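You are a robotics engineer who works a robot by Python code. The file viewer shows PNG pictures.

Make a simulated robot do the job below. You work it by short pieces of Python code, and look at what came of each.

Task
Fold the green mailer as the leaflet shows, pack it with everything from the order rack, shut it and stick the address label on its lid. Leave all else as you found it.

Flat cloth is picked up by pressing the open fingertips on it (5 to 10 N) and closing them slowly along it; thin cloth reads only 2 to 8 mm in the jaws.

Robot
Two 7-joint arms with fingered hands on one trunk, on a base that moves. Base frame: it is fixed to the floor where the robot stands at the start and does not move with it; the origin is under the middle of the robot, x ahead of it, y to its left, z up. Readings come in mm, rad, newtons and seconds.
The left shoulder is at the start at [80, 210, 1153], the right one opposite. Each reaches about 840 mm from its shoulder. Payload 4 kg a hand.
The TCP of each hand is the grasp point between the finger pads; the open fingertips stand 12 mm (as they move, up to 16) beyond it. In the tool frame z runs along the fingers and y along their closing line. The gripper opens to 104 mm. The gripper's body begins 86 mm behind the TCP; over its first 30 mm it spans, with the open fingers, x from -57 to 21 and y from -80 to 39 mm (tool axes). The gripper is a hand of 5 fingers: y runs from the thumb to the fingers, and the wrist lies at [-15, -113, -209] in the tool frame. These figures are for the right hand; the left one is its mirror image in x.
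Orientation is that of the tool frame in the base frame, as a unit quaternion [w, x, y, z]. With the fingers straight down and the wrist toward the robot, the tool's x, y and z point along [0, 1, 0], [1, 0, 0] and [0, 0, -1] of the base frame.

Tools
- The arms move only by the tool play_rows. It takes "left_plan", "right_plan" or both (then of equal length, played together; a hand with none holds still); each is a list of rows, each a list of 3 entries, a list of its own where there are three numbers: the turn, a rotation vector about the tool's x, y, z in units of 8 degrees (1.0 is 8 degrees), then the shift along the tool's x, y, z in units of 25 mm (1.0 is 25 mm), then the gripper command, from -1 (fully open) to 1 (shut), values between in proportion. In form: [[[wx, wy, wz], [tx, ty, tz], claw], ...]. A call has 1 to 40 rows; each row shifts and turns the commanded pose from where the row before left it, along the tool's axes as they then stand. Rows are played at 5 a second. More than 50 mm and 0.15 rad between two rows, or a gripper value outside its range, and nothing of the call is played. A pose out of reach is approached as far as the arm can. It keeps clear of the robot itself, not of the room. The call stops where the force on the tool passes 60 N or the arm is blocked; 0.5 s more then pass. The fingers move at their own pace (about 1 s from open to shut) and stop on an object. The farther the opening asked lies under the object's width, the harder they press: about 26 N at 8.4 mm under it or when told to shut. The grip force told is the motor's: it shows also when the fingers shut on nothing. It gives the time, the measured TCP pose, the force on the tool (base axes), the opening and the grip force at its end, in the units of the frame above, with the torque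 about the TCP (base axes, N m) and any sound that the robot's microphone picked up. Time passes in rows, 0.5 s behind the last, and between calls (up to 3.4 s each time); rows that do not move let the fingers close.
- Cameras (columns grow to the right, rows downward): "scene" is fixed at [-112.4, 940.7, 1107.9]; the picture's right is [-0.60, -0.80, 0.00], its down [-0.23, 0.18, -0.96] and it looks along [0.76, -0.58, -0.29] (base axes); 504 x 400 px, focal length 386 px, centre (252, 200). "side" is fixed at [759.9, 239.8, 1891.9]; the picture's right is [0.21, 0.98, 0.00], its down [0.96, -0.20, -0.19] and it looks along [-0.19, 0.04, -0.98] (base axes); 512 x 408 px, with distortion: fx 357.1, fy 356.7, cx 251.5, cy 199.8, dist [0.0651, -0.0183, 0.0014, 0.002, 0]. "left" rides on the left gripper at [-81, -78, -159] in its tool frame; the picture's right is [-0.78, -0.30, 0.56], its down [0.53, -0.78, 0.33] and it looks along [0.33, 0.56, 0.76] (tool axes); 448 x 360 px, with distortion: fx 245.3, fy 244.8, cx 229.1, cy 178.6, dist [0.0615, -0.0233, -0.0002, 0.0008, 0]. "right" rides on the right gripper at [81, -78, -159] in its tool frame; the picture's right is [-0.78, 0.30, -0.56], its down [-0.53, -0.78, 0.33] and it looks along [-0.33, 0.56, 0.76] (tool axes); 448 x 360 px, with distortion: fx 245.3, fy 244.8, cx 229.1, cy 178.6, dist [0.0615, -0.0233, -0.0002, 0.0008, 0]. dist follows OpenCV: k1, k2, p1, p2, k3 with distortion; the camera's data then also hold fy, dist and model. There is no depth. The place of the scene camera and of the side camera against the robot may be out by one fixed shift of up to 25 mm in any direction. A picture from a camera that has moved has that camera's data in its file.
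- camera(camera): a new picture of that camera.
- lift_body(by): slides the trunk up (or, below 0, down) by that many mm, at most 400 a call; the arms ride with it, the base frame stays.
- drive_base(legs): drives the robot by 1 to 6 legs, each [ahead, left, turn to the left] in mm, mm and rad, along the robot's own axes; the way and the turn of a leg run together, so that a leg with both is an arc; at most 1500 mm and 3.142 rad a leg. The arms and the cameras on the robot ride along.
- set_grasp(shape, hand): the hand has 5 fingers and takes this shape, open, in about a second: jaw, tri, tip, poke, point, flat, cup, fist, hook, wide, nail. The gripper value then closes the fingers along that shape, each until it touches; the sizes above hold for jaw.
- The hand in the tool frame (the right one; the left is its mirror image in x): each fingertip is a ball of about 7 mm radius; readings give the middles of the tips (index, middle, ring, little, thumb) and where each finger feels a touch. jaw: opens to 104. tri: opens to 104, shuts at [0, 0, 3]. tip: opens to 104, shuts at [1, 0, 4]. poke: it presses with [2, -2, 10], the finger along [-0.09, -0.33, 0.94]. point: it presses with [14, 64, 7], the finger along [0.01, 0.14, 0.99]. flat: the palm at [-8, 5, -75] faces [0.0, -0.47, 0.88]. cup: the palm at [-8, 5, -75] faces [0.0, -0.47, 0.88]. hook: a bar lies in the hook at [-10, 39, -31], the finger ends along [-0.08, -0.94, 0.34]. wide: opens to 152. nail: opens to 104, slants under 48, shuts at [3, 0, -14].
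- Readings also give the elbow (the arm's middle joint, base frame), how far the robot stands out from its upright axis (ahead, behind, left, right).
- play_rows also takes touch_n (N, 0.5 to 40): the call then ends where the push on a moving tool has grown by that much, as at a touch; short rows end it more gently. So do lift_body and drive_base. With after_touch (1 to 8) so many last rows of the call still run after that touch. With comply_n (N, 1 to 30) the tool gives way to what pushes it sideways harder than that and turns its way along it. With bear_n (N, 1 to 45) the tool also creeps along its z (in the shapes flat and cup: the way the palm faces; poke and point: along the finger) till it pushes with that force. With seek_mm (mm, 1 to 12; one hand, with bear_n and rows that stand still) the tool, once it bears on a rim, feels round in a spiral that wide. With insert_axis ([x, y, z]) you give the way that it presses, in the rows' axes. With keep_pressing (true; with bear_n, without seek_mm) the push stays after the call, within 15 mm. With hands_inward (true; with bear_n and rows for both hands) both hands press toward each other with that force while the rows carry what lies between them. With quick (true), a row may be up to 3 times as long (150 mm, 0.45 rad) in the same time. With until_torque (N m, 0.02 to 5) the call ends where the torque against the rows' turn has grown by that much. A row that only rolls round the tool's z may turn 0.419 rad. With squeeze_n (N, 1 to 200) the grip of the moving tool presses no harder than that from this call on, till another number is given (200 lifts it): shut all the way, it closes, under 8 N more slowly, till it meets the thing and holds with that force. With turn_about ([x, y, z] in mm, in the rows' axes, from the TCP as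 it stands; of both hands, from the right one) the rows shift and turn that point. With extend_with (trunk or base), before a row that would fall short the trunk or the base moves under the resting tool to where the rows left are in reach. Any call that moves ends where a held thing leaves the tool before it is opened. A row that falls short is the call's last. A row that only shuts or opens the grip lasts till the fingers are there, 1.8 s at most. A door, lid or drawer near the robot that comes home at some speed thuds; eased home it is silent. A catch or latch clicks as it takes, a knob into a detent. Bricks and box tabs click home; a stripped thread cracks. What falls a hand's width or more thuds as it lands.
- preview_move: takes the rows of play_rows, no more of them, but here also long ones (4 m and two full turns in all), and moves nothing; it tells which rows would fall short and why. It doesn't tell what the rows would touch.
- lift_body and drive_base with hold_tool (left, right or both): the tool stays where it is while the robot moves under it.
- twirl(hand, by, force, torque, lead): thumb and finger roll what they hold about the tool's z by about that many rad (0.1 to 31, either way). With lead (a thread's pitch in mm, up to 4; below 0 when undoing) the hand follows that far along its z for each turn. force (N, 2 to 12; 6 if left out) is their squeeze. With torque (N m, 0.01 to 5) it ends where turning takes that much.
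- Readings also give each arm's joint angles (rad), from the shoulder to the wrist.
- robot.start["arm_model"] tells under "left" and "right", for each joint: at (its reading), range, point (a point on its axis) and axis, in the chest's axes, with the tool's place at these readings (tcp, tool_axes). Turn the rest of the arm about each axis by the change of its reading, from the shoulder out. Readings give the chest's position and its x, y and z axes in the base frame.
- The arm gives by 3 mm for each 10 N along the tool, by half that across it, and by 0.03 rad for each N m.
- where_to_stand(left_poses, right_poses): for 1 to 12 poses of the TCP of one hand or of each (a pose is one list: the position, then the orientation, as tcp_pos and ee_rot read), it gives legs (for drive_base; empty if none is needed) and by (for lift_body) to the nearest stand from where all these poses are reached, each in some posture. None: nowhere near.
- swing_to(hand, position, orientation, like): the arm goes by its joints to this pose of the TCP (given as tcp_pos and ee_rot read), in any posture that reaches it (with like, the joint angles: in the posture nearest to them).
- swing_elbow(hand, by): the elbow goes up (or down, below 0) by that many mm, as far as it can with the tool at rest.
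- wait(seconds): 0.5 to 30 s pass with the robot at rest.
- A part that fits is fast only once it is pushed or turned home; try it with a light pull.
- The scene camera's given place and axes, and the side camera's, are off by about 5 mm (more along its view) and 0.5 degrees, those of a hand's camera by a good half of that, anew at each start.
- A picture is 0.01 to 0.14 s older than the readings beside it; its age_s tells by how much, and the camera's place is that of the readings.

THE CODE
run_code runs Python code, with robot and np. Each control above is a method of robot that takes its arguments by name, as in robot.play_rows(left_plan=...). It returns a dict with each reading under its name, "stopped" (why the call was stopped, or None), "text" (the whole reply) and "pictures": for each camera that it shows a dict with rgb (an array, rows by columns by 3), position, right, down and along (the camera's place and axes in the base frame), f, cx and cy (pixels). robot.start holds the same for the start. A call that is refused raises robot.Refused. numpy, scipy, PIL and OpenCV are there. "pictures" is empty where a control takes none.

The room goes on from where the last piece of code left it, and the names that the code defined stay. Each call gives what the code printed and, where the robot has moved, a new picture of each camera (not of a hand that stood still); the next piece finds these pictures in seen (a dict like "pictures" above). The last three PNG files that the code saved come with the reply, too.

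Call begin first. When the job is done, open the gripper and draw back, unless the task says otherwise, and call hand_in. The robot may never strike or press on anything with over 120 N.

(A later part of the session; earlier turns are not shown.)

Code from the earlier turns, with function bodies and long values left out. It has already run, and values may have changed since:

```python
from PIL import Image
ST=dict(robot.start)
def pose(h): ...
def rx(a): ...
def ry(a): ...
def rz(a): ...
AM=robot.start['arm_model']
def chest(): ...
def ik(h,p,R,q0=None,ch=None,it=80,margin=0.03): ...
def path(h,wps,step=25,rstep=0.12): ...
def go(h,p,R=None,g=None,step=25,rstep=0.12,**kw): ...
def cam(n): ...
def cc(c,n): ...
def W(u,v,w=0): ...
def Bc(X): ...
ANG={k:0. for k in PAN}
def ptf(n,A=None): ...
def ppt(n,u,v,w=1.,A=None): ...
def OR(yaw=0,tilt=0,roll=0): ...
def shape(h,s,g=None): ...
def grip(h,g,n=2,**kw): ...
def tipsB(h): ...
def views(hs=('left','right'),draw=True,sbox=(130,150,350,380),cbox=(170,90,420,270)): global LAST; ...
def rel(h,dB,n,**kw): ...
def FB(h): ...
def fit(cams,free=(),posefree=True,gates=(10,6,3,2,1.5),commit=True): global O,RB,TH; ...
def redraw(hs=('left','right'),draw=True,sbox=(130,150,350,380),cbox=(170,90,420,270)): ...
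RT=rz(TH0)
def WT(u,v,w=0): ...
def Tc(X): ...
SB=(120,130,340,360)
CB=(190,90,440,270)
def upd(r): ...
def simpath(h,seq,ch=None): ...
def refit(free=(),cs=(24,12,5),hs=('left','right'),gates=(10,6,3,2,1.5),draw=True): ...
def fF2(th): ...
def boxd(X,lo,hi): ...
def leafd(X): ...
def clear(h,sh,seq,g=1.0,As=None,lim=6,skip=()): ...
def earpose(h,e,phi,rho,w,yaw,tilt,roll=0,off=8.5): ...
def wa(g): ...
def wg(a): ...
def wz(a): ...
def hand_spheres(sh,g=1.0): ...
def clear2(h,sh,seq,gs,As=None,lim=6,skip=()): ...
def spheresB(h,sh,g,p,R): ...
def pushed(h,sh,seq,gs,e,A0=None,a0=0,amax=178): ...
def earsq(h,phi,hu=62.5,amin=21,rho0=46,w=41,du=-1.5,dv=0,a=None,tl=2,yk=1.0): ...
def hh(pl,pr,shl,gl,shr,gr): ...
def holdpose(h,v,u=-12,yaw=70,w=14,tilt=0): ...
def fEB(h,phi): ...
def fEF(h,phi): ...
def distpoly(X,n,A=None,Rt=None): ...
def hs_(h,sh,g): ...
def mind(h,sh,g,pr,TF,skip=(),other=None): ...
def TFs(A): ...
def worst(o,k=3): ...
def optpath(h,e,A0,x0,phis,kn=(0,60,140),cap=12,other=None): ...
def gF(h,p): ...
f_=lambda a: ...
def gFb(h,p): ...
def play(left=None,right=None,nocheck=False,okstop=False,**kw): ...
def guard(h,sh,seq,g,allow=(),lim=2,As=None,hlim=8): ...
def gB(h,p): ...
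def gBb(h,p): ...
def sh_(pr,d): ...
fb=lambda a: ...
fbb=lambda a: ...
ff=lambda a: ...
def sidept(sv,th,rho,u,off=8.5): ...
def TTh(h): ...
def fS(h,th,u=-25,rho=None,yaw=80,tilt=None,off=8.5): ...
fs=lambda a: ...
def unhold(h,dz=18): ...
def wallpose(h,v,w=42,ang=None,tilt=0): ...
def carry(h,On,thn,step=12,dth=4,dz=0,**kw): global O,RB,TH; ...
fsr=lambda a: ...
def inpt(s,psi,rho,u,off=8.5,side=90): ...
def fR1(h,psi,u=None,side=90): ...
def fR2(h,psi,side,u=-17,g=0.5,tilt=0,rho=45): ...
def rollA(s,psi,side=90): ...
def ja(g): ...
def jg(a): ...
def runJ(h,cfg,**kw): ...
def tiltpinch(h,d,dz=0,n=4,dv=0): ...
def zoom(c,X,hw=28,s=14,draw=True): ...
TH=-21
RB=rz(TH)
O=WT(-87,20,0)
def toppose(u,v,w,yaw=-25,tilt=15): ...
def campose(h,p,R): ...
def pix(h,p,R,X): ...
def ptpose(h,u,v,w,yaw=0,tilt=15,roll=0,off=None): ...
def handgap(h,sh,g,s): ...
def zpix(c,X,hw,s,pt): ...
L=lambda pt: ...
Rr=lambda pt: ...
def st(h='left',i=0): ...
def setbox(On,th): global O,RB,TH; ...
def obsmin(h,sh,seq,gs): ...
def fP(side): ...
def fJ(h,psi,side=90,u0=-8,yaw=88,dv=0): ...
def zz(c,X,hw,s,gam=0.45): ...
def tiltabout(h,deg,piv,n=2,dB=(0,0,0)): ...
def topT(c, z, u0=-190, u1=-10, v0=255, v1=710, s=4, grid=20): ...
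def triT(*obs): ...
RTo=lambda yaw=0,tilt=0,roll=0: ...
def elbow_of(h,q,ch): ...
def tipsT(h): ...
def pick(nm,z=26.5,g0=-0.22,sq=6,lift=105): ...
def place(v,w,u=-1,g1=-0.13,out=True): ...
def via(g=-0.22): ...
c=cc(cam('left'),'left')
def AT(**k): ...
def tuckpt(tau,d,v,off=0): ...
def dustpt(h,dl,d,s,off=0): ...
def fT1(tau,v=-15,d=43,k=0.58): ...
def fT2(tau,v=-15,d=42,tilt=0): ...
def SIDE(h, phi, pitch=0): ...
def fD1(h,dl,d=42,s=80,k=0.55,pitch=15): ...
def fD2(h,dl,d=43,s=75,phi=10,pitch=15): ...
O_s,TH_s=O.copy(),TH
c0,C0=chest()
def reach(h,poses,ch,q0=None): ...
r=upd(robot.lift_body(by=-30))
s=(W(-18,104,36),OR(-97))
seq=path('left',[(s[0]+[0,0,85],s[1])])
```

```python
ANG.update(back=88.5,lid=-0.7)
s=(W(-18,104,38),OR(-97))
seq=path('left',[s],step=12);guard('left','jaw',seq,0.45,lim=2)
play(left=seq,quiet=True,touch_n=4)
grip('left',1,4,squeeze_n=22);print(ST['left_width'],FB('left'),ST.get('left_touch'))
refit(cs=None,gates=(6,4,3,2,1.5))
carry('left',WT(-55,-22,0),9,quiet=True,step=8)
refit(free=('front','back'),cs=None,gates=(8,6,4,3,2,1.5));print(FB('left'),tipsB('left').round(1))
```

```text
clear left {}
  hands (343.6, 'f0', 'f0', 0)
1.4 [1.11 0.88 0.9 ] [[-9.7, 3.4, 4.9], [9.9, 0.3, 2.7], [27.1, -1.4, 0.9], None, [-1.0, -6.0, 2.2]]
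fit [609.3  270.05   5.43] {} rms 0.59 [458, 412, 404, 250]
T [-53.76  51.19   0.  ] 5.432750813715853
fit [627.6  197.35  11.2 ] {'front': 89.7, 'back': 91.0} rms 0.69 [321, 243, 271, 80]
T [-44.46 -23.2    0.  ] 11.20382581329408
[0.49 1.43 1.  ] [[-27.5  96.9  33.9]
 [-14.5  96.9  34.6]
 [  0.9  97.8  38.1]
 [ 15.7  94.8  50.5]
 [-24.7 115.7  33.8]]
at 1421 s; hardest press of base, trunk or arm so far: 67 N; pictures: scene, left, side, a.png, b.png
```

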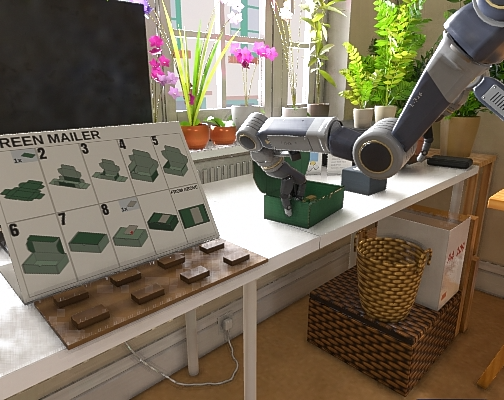

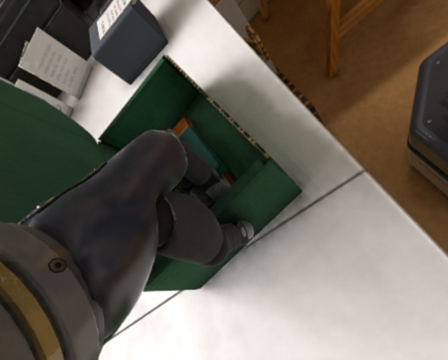

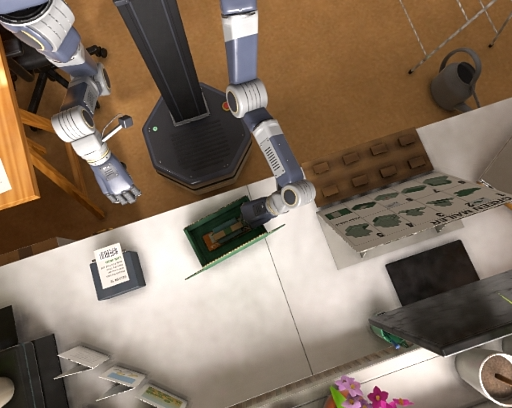

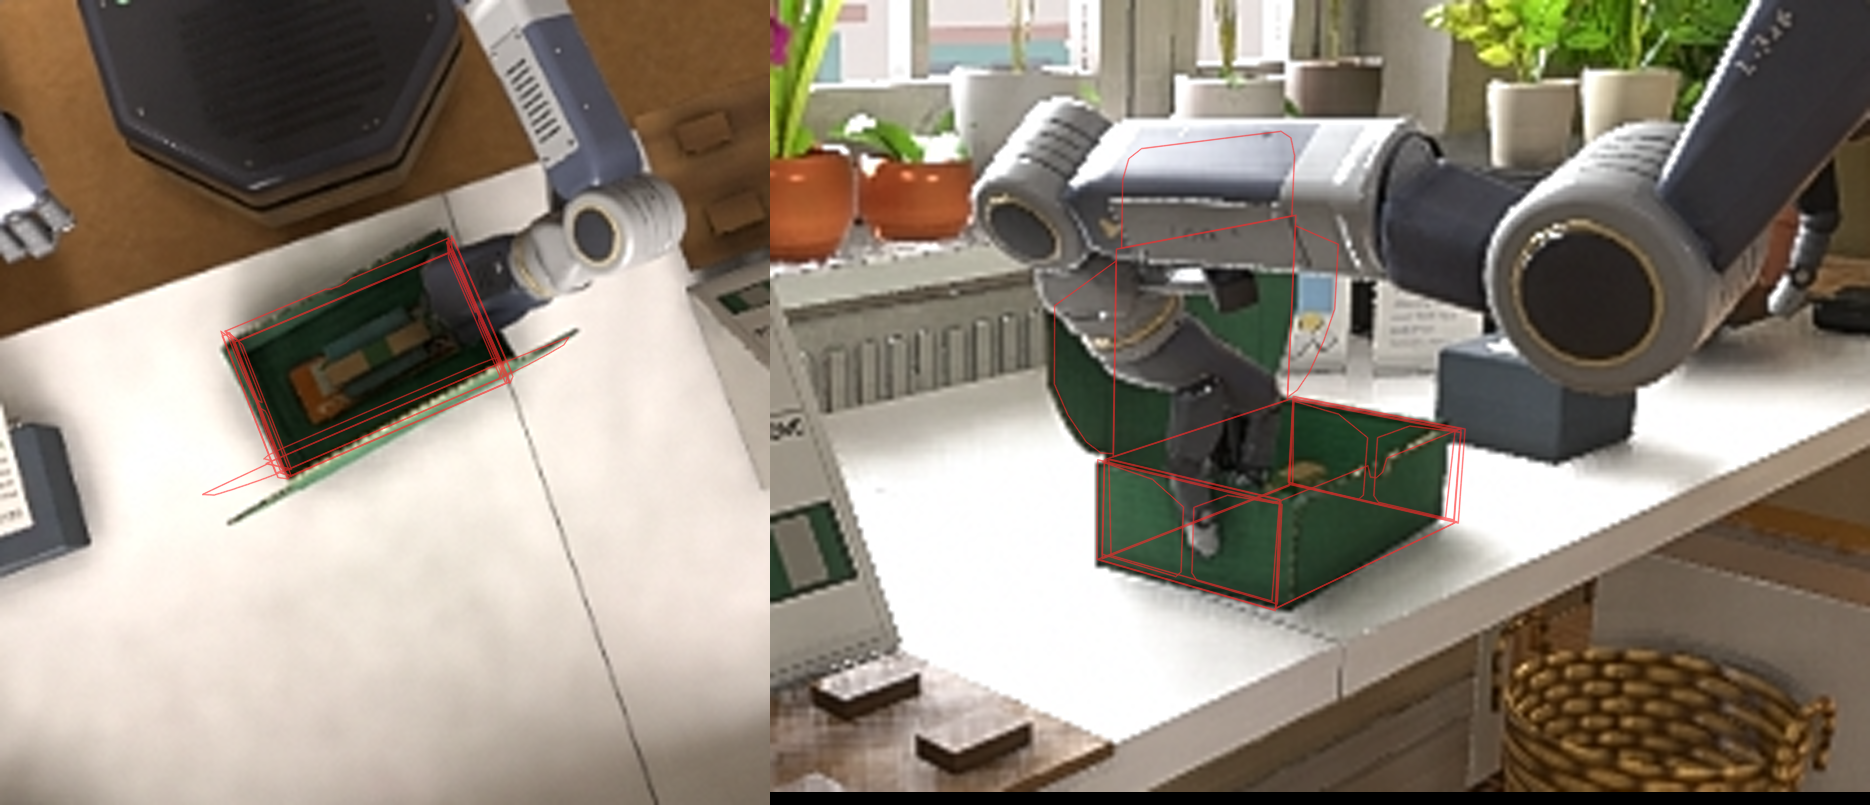

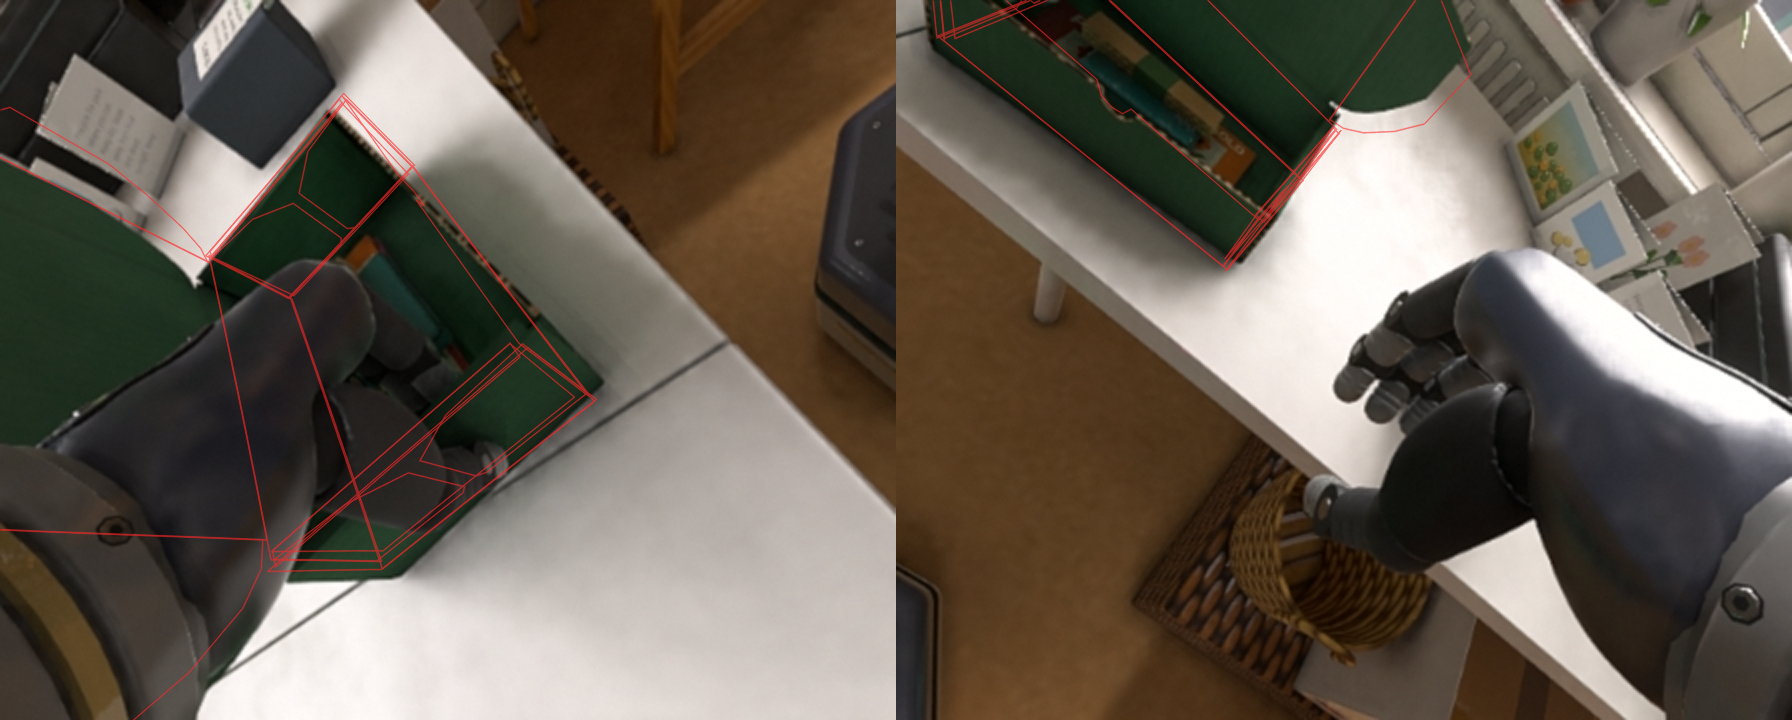

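```python
ANG.update(front=85,back=88.5,lid=-0.7);setbox(WT(-40,-20,0),18)
refit(cs=(12,6,4),gates=(8,6,4,3,2,1.5));print(FB('left'),tipsB('left').round(1))
```

```text
fit [629.79 201.14  16.63] {} rms 0.58 [461, 338, 537, 159]
T [-41.83 -19.71   0.  ] 16.628521717599682
[0.62 1.38 1.  ] [[-21.4  96.1  33.9]
 [ -8.4  94.9  34.6]
 [  7.   94.3  38.1]
 [ 21.4  89.9  50.5]
 [-16.8 114.5  33.8]]
at 1421 s; hardest press of base, trunk or arm so far: 67 N; pictures: a.png, b.png
```

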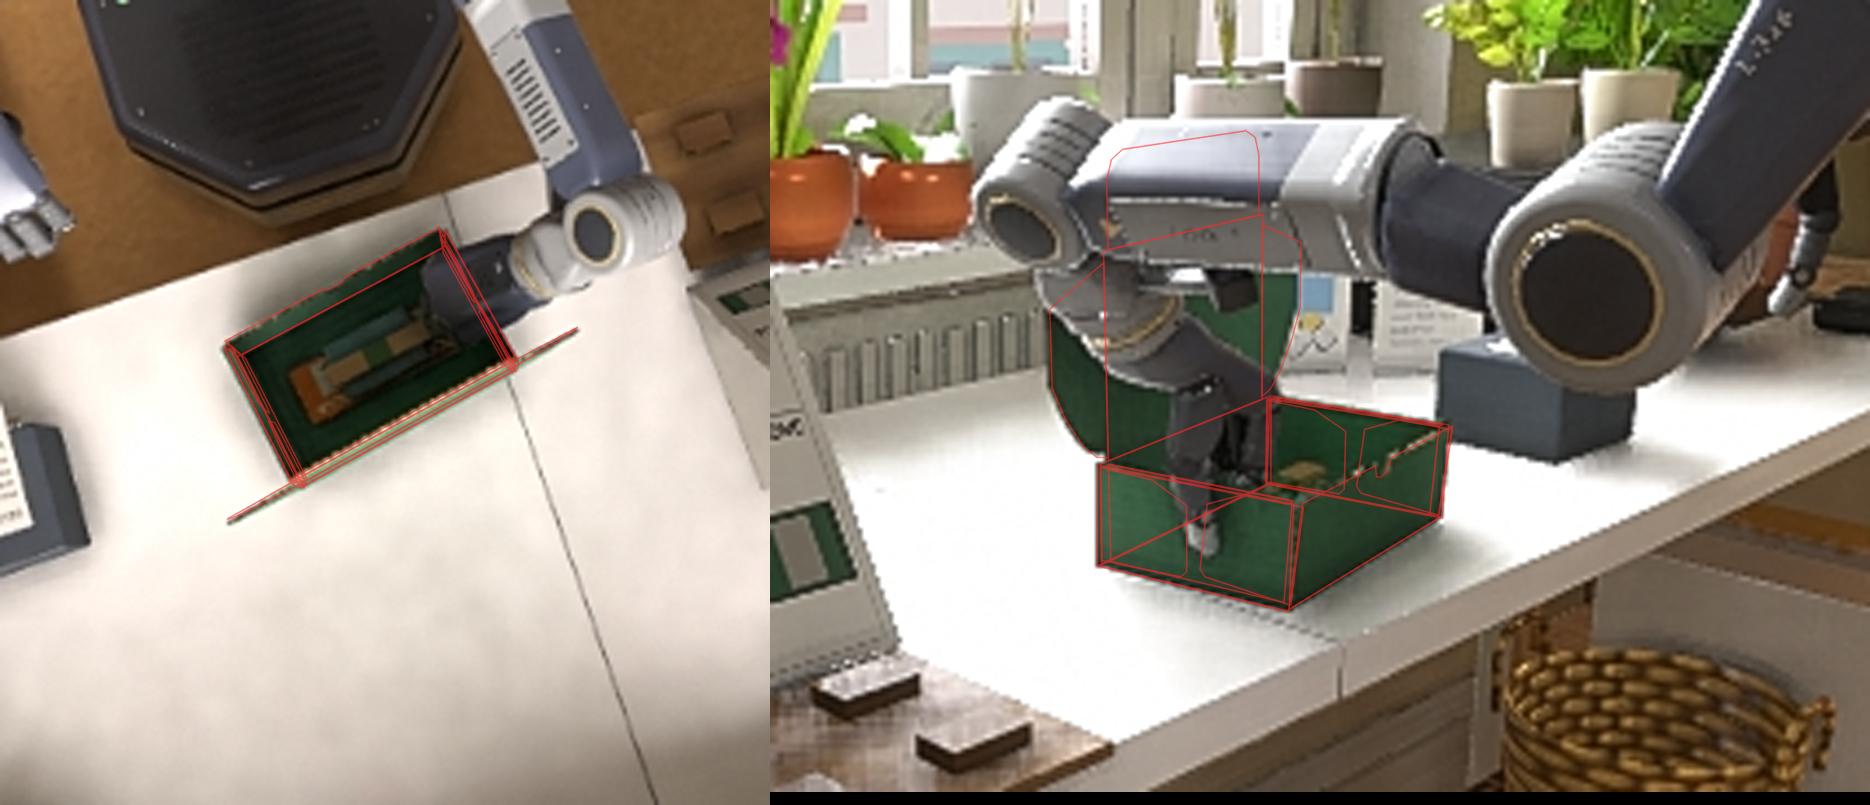

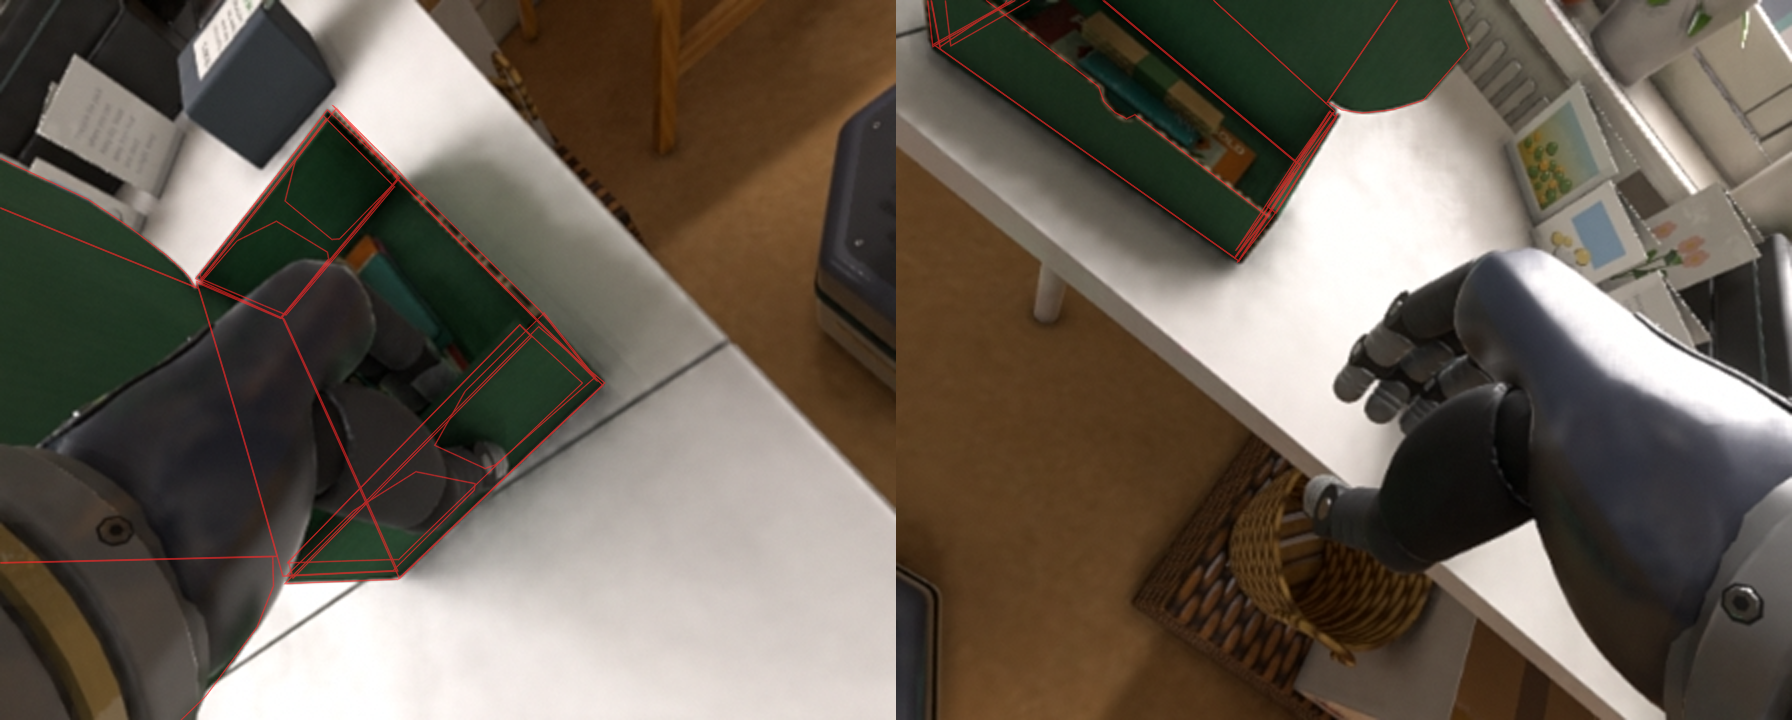

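```python
rel('left',[0,0,-4],2);print(FB('left'))
shape('right','tri');grip('right',0.45,3,squeeze_n=200)
taus=np.arange(0,96,5);seqT=[fT1(t,v=-5) for t in taus]
print(clear2('right','tri',seqT,[0.95]*len(seqT),[AT(tuck=t) for t in taus],lim=6));print(min(handgap('right','tri',0.95,s) for s in seqT))
s0=seqT[0]
app=path('right',[(W(-60,-60,290),OR(0,0)),(s0[0]+[0,0,40],s0[1])]);print(simpath('right',app+seqT)[:3]);guard('right','tri',app,0.45,lim=4)
play(right=app,quiet=True)
refit(free=('lid','tuck'),cs=None,gates=(6,4,3,2,1.5))
```

```text
[-1.06  0.63  8.4 ]
{('tip0', 'tuck'): (-2.1, 19), ('tip1', 'tuck'): (-2.1, 19), ('thumbtip', 'tuck'): (-4.3, 19), ('thumb', 'tuck'): (2.3, 17)}
(77.8, 'thumbtip', 'palm')
(np.float64(0.04111080543461904), np.float64(0.22316402185915818), np.float64(0.16625566062248384))
clear right {}
  hands (150.2, 'thumbtip', 'cuff', 15)
fit [628.17 200.08  15.75] {'lid': -1.7, 'tuck': 0.9} rms 0.59 [310, 351, 417, 221]
T [-43.56 -20.56   0.  ] 15.751125818622642
at 1429 s; hardest press of base, trunk or arm so far: 67 N; pictures: scene, right, side, a.png, b.png
```

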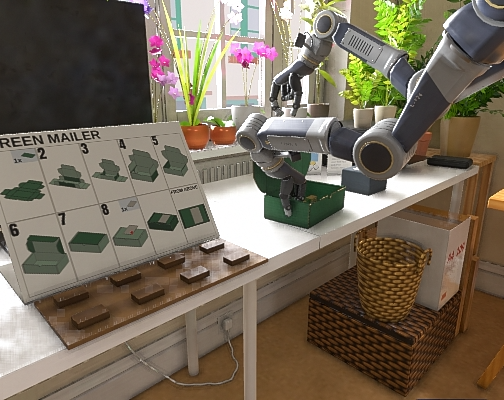

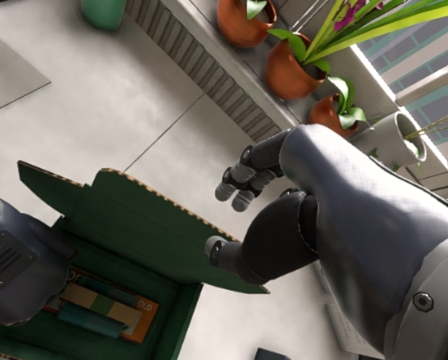

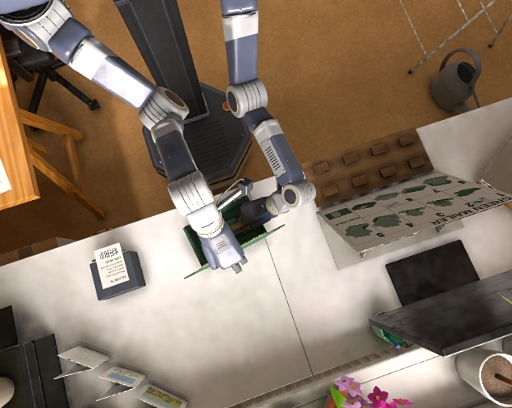

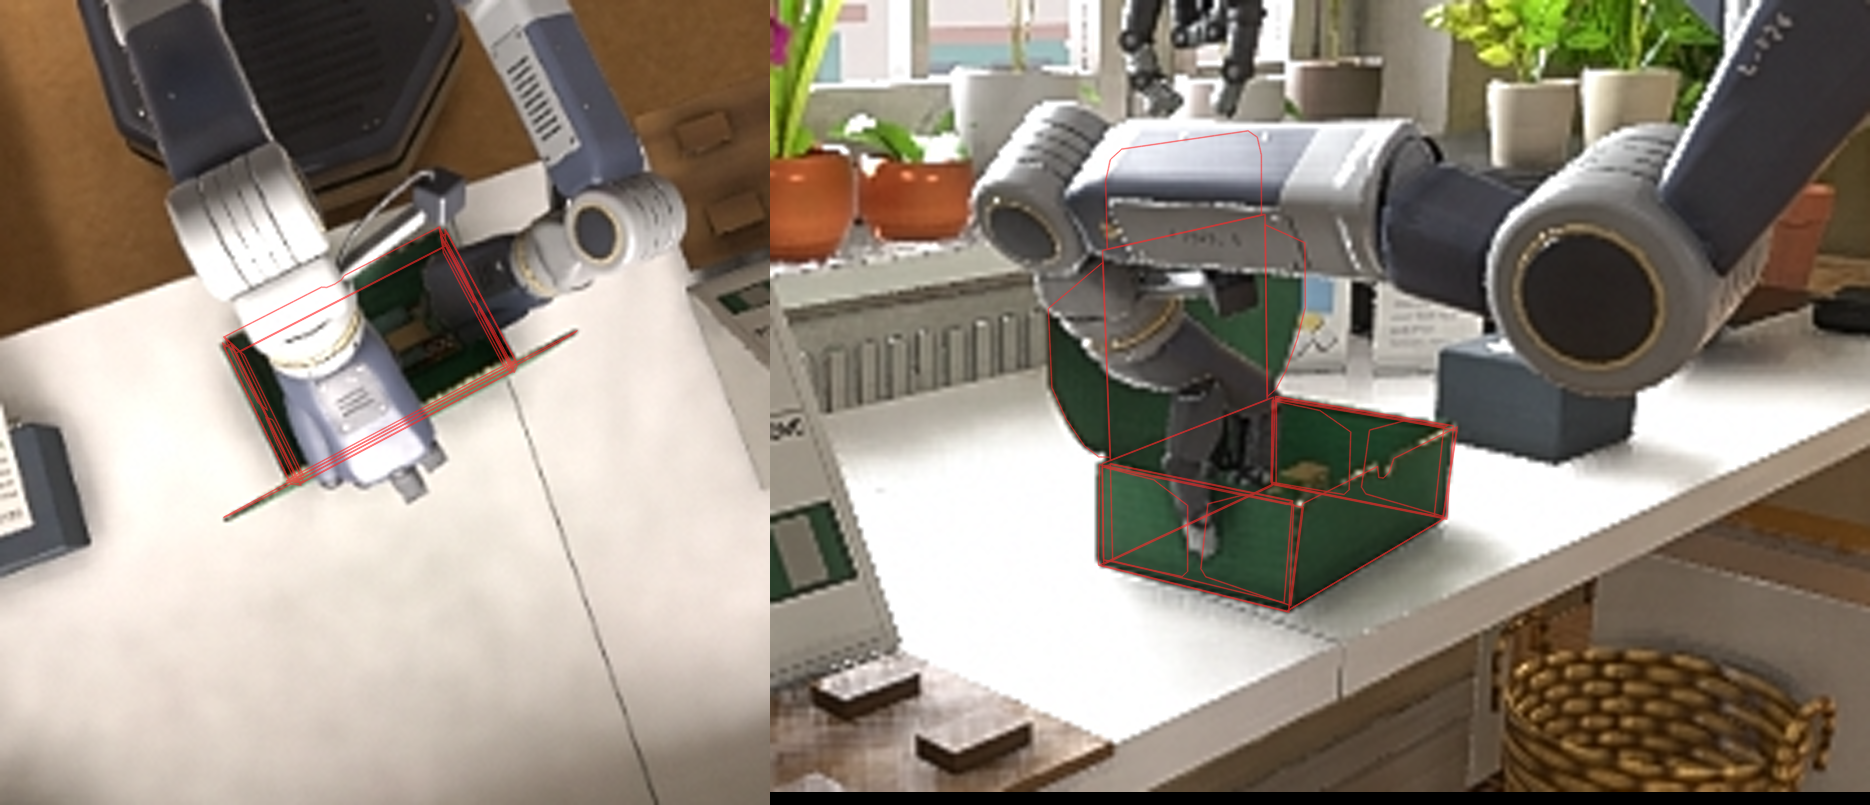

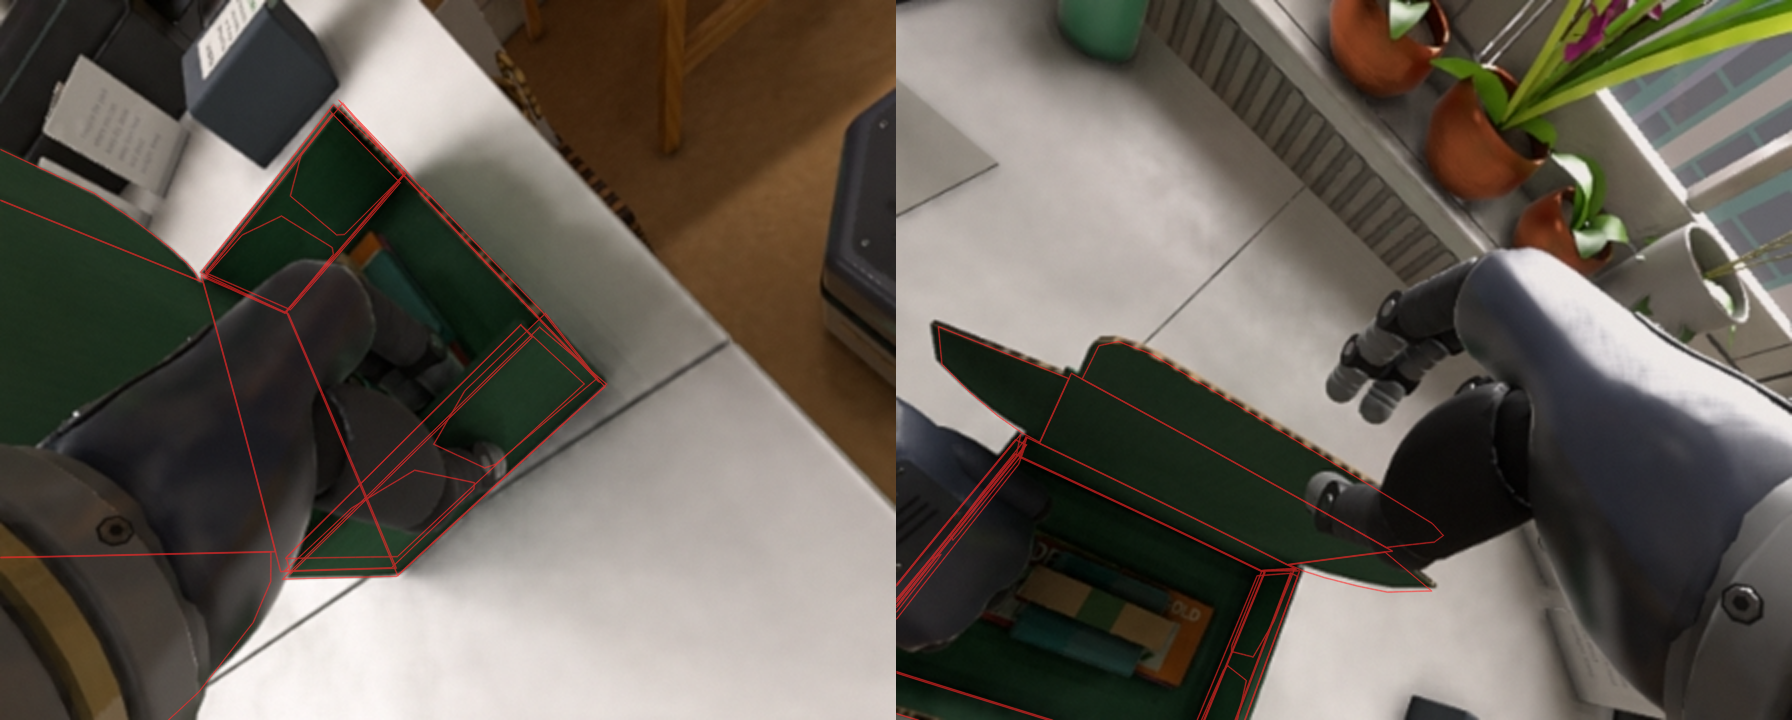

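```python
print(ST['left_joint angles'],ST['right_joint angles'])
c0,C0=chest()
seqT=[fT1(t,v=-5) for t in taus]
for du,dz in ((0,0),(0,-40),(0,-80),(0,-120),(-40,-80)):
    ch=(c0+RT@[du,0,dz],C0)
    j6,mg,er,q=simpath('right',[pose('right')]*2+seqT,ch=ch);print(du,dz,round(j6,2),round(mg,2),q.round(2),reach('left',[pose('left')],ch,q0=ST['left_joint angles']))
```

```text
[-0.154, 0.754, 0.37, 0.81, 0.384, -1.644, -1.745] [-0.646, 1.134, 0.536, 1.073, -0.524, -1.431, -0.049]
0 0 -0.1 0.54 [-1.33  0.33  1.09  1.47 -1.71 -0.1   1.41] [(-1.64, 'j6 0.37', 0, 0)]
0 -40 -0.22 0.51 [-1.17  0.3   0.84  1.57 -1.   -0.22  0.75] [(-1.74, 'j6 0.26', 0, 0)]
0 -80 -0.34 0.46 [-1.04  0.33  0.68  1.66 -0.74 -0.34  0.49] [(-1.84, 'j6 0.17', 0, 0)]
0 -120 -0.45 0.41 [-0.97  0.38  0.59  1.72 -0.59 -0.45  0.32] [(-1.93, 'j6 0.08', 0, 0)]
-40 -80 -0.27 0.58 [-0.94  0.45  0.68  1.51 -0.59 -0.27  0.28] [(-1.73, 'j6 0.27', 0, 0)]
at 1429 s; hardest press of base, trunk or arm so far: 67 N; pictures: none, as the robot has not moved
```

```python
r=upd(robot.lift_body(by=-80,hold_tool='both'));print(r['stopped'],Tc(np.array(ST['chest position'])),FB('left'),Tc(np.array(ST['left_elbow'])),Tc(np.array(ST['right_elbow'])))
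refit(free=('lid',),cs=None,gates=(6,4,3,2,1.5))
s0=fT1(0,v=-5)
play(right=path('right',[s0],step=12),quiet=True);print(FB('right'),ST.get('right_touch'))
grip('right',1,4,squeeze_n=20);print(ST['right_width'],FB('right'),ST.get('right_touch'))
for a,b in ((0,25),(25,45)):
    play(right=[fT1(t,v=-5) for t in np.arange(a+5,b+1,5)],quiet=True,okstop=True);print(b,FB('right').round(1),FB('left').round(1),ST.get('right_touch'))
ANG['tuck']=45
views(sbox=SB,cbox=CB)
```

```text
None [-618.09  -22.04  393.7 ] [-0.12 -0.07  5.9 ] [-344.97  142.81  173.3 ] [-314.89  -59.47  300.3 ]
fit [626.03 199.89  13.63] {'lid': -1.0} rms 0.65 [305, 341, 327, 247]
T [-45.71 -20.5    0.  ] 13.631891853171226
[-0.08  0.53  0.4 ] None
0.2 [ 0.32 -0.8  -0.8 ] [[12.1, -1.3, 4.0], [-8.7, -1.0, 2.0], None, None, [0.5, -4.4, 2.9]]
25 [ 0.4 -1.5  5.7] [1.2 0.  6.7] [[10.1, -0.1, 3.4], [-8.1, -0.4, 2.1], None, None, [1.2, -3.7, 2.5]]
45 [-2.3 -4.2 18.3] [2.1 1.4 6.5] [[9.2, 0.5, 4.1], [-7.6, 1.7, 1.9], None, None, [-0.1, -1.7, 3.4]]
at 1437 s; hardest press of base, trunk or arm so far: 67 N; pictures: scene, right, side, a.png, b.png
```

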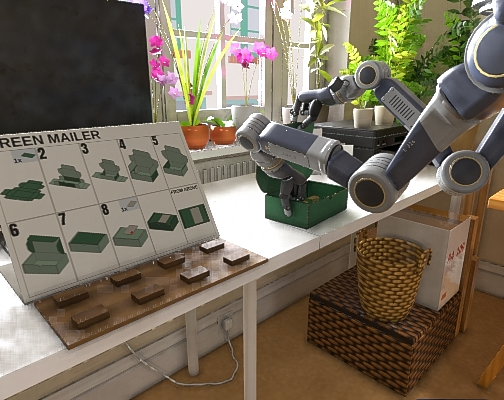

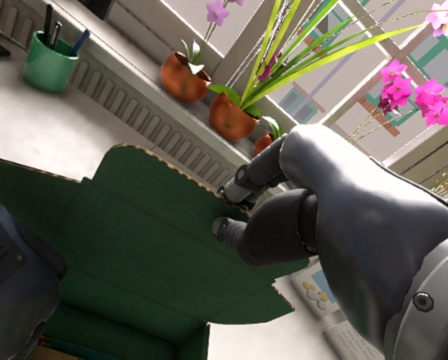

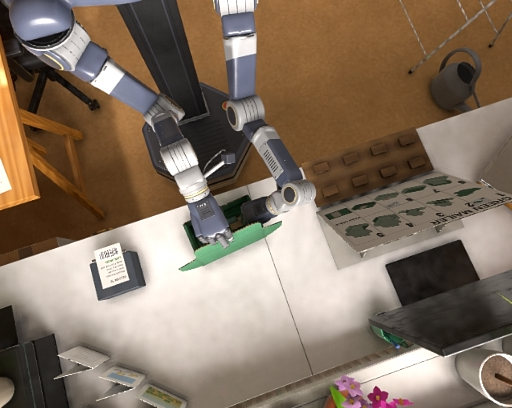

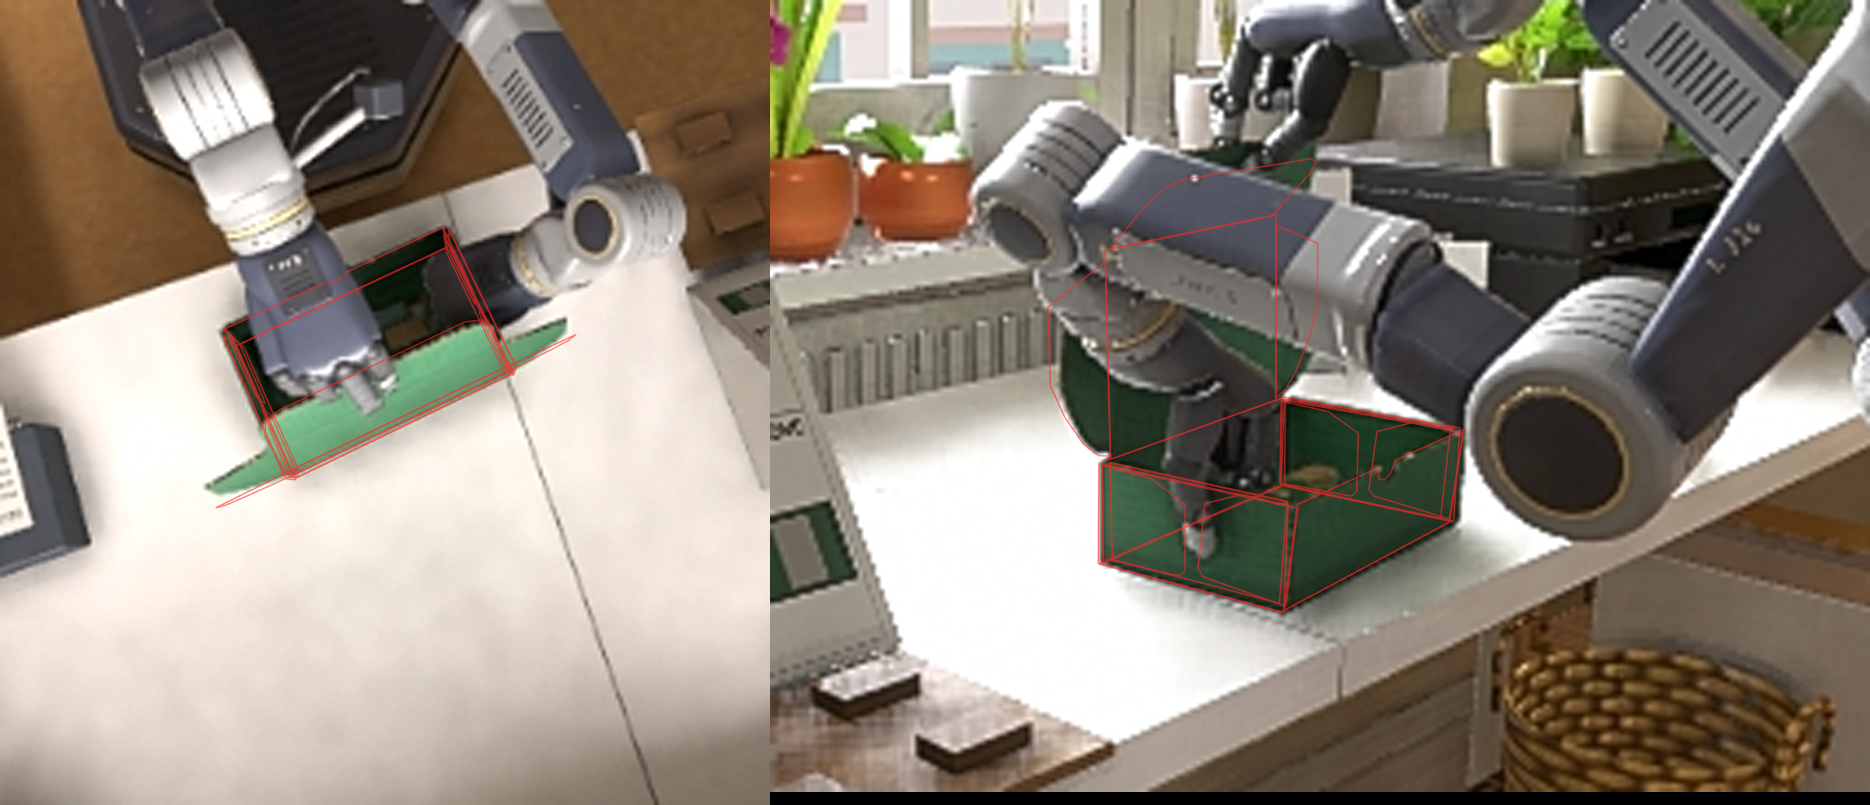

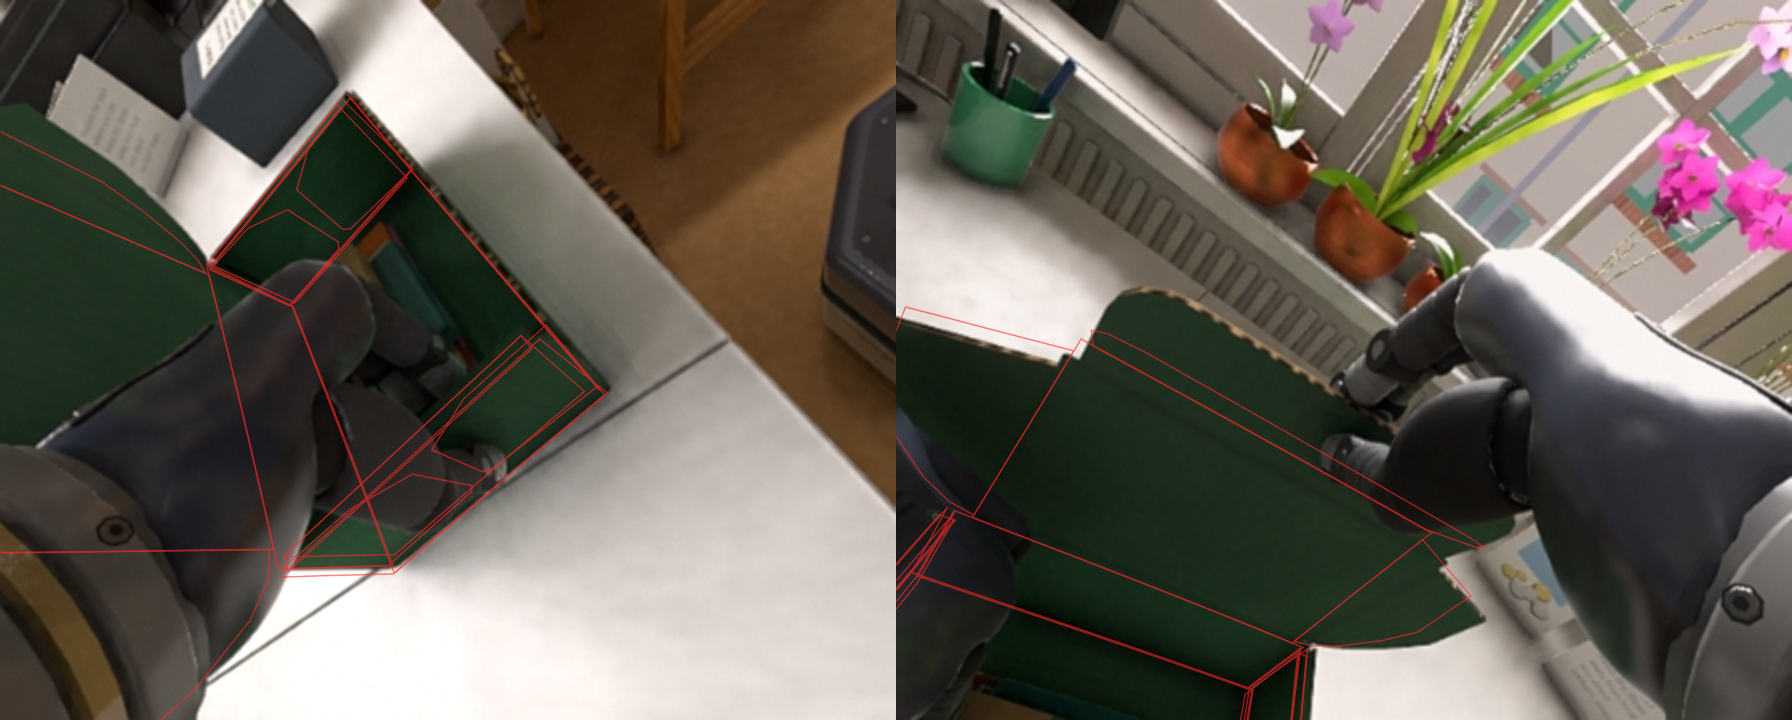

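```python
A_nom=dict(ANG)
ANG.update(lid=9,tuck=6)
fit(list(LAST.values()),('lid','tuck','back'),gates=(8,6,4,3,2,1.5));redraw(('left','right'),sbox=SB,cbox=CB,draw=True)
print(tipsB('right').round(1),tuckpt(ANG['tuck'],43,-5))
```

```text
fit [624.5  199.06  12.94] {'lid': 5.2, 'tuck': 5.9, 'back': 90.4} rms 0.64 [347, 336, 445, 73]
[[ 50.3   5.5 234.9]
 [ 49.8 -11.8 235.6]
 [ 10.7 -29.7 290.7]
 [  6.8 -40.6 296.4]
 [ 38.   -4.4 231.3]] [ 43.2   -5.   234.82]
at 1437 s; hardest press of base, trunk or arm so far: 67 N; pictures: a.png, b.png
```

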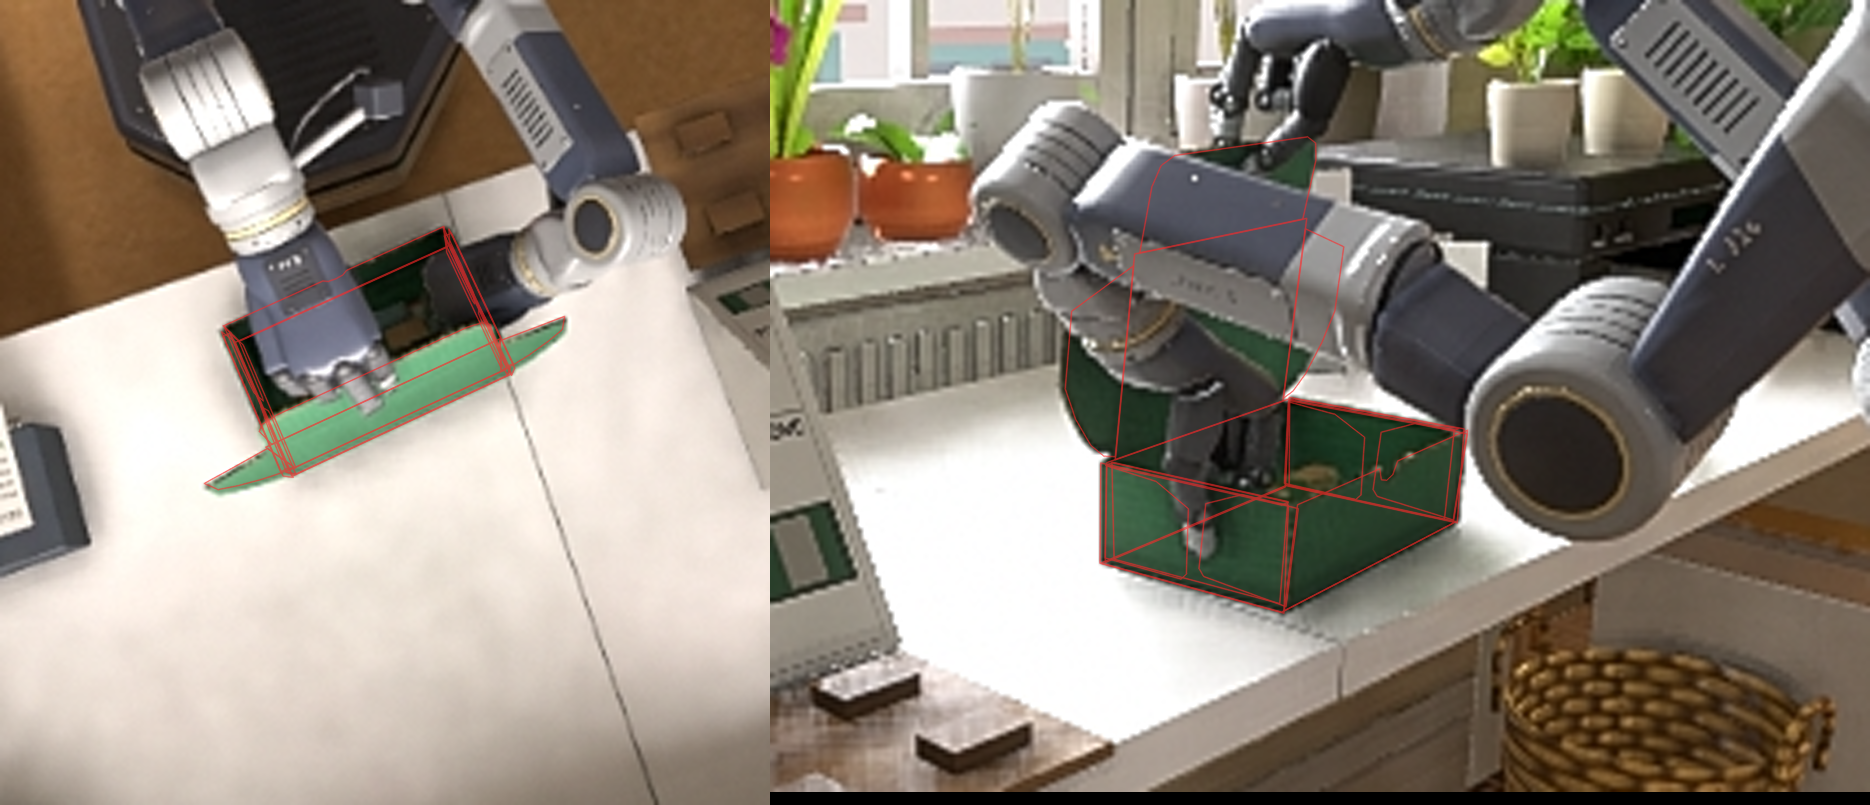

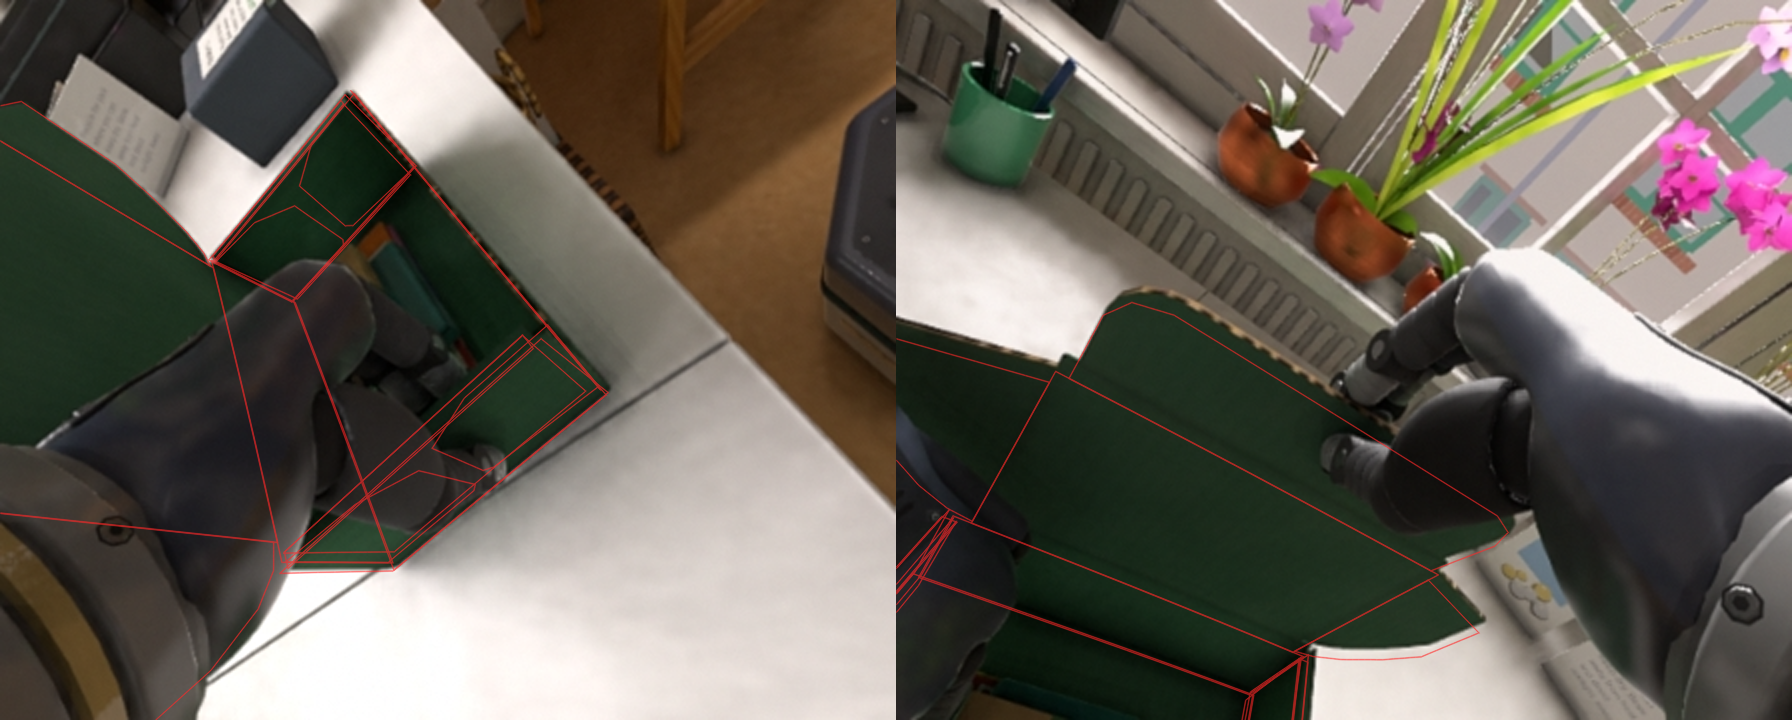

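```python
ANG.update(lid=A_nom['lid'],back=A_nom['back'])
for t in (50,55,60,65,70):
    r=play(right=[fT1(t,v=-5)],quiet=True,okstop=True);print(t,FB('right').round(1),FB('left').round(1),Bc(pose('right')[0]).round(1),Bc(fT1(t,v=-5)[0]).round(1),ST.get('right_touch'))
    if FB('right')[2]>30 or r['stopped']:break
ANG['tuck']=t
views(sbox=SB,cbox=CB)
```

```text
50 [-3.8 -1.9 27.5] [ 2.2 -0.4  5.8] [ 36.4  -5.2 233.2] [ 38.9  -5.  225.1] [[9.2, 2.8, 5.7], [-6.9, 3.3, 3.0], None, None, [-0.2, -0.1, 2.1]]
55 [-0.9 -2.5 23.4] [0.6 0.2 6.5] [ 37.2  -3.6 219.9] [ 36.4  -5.  222.1] [[10.6, 3.9, 8.1], [-3.2, 6.0, 11.0], None, None, [0.1, -4.8, -4.8]]
60 [-1.7 -1.9 23. ] [1.7 0.3 5.5] [ 33.9  -3.  218.9] [ 34.1  -5.  218.9] [[9.5, 3.9, 7.1], [-2.3, 6.1, 10.8], None, None, [-0.1, -5.5, -5.4]]
65 [-1.9  0.4 22.6] [1.7 0.7 4.7] [ 31.7  -4.4 216.3] [ 32.1  -5.  215.5] [[9.6, 3.4, 6.8], [-3.3, 5.7, 10.2], None, None, [-0.3, -5.4, -5.7]]
70 [-1.7  0.4 24.5] [ 2.1 -0.9  4.5] [ 29.9  -4.9 214.1] [ 30.4  -5.  212. ] [[10.5, 3.7, 7.1], [-2.8, 5.3, 11.2], None, None, [0.9, -5.2, -7.9]]
at 1441 s; hardest press of base, trunk or arm so far: 67 N; pictures: scene, right, side, a.png, b.png
```

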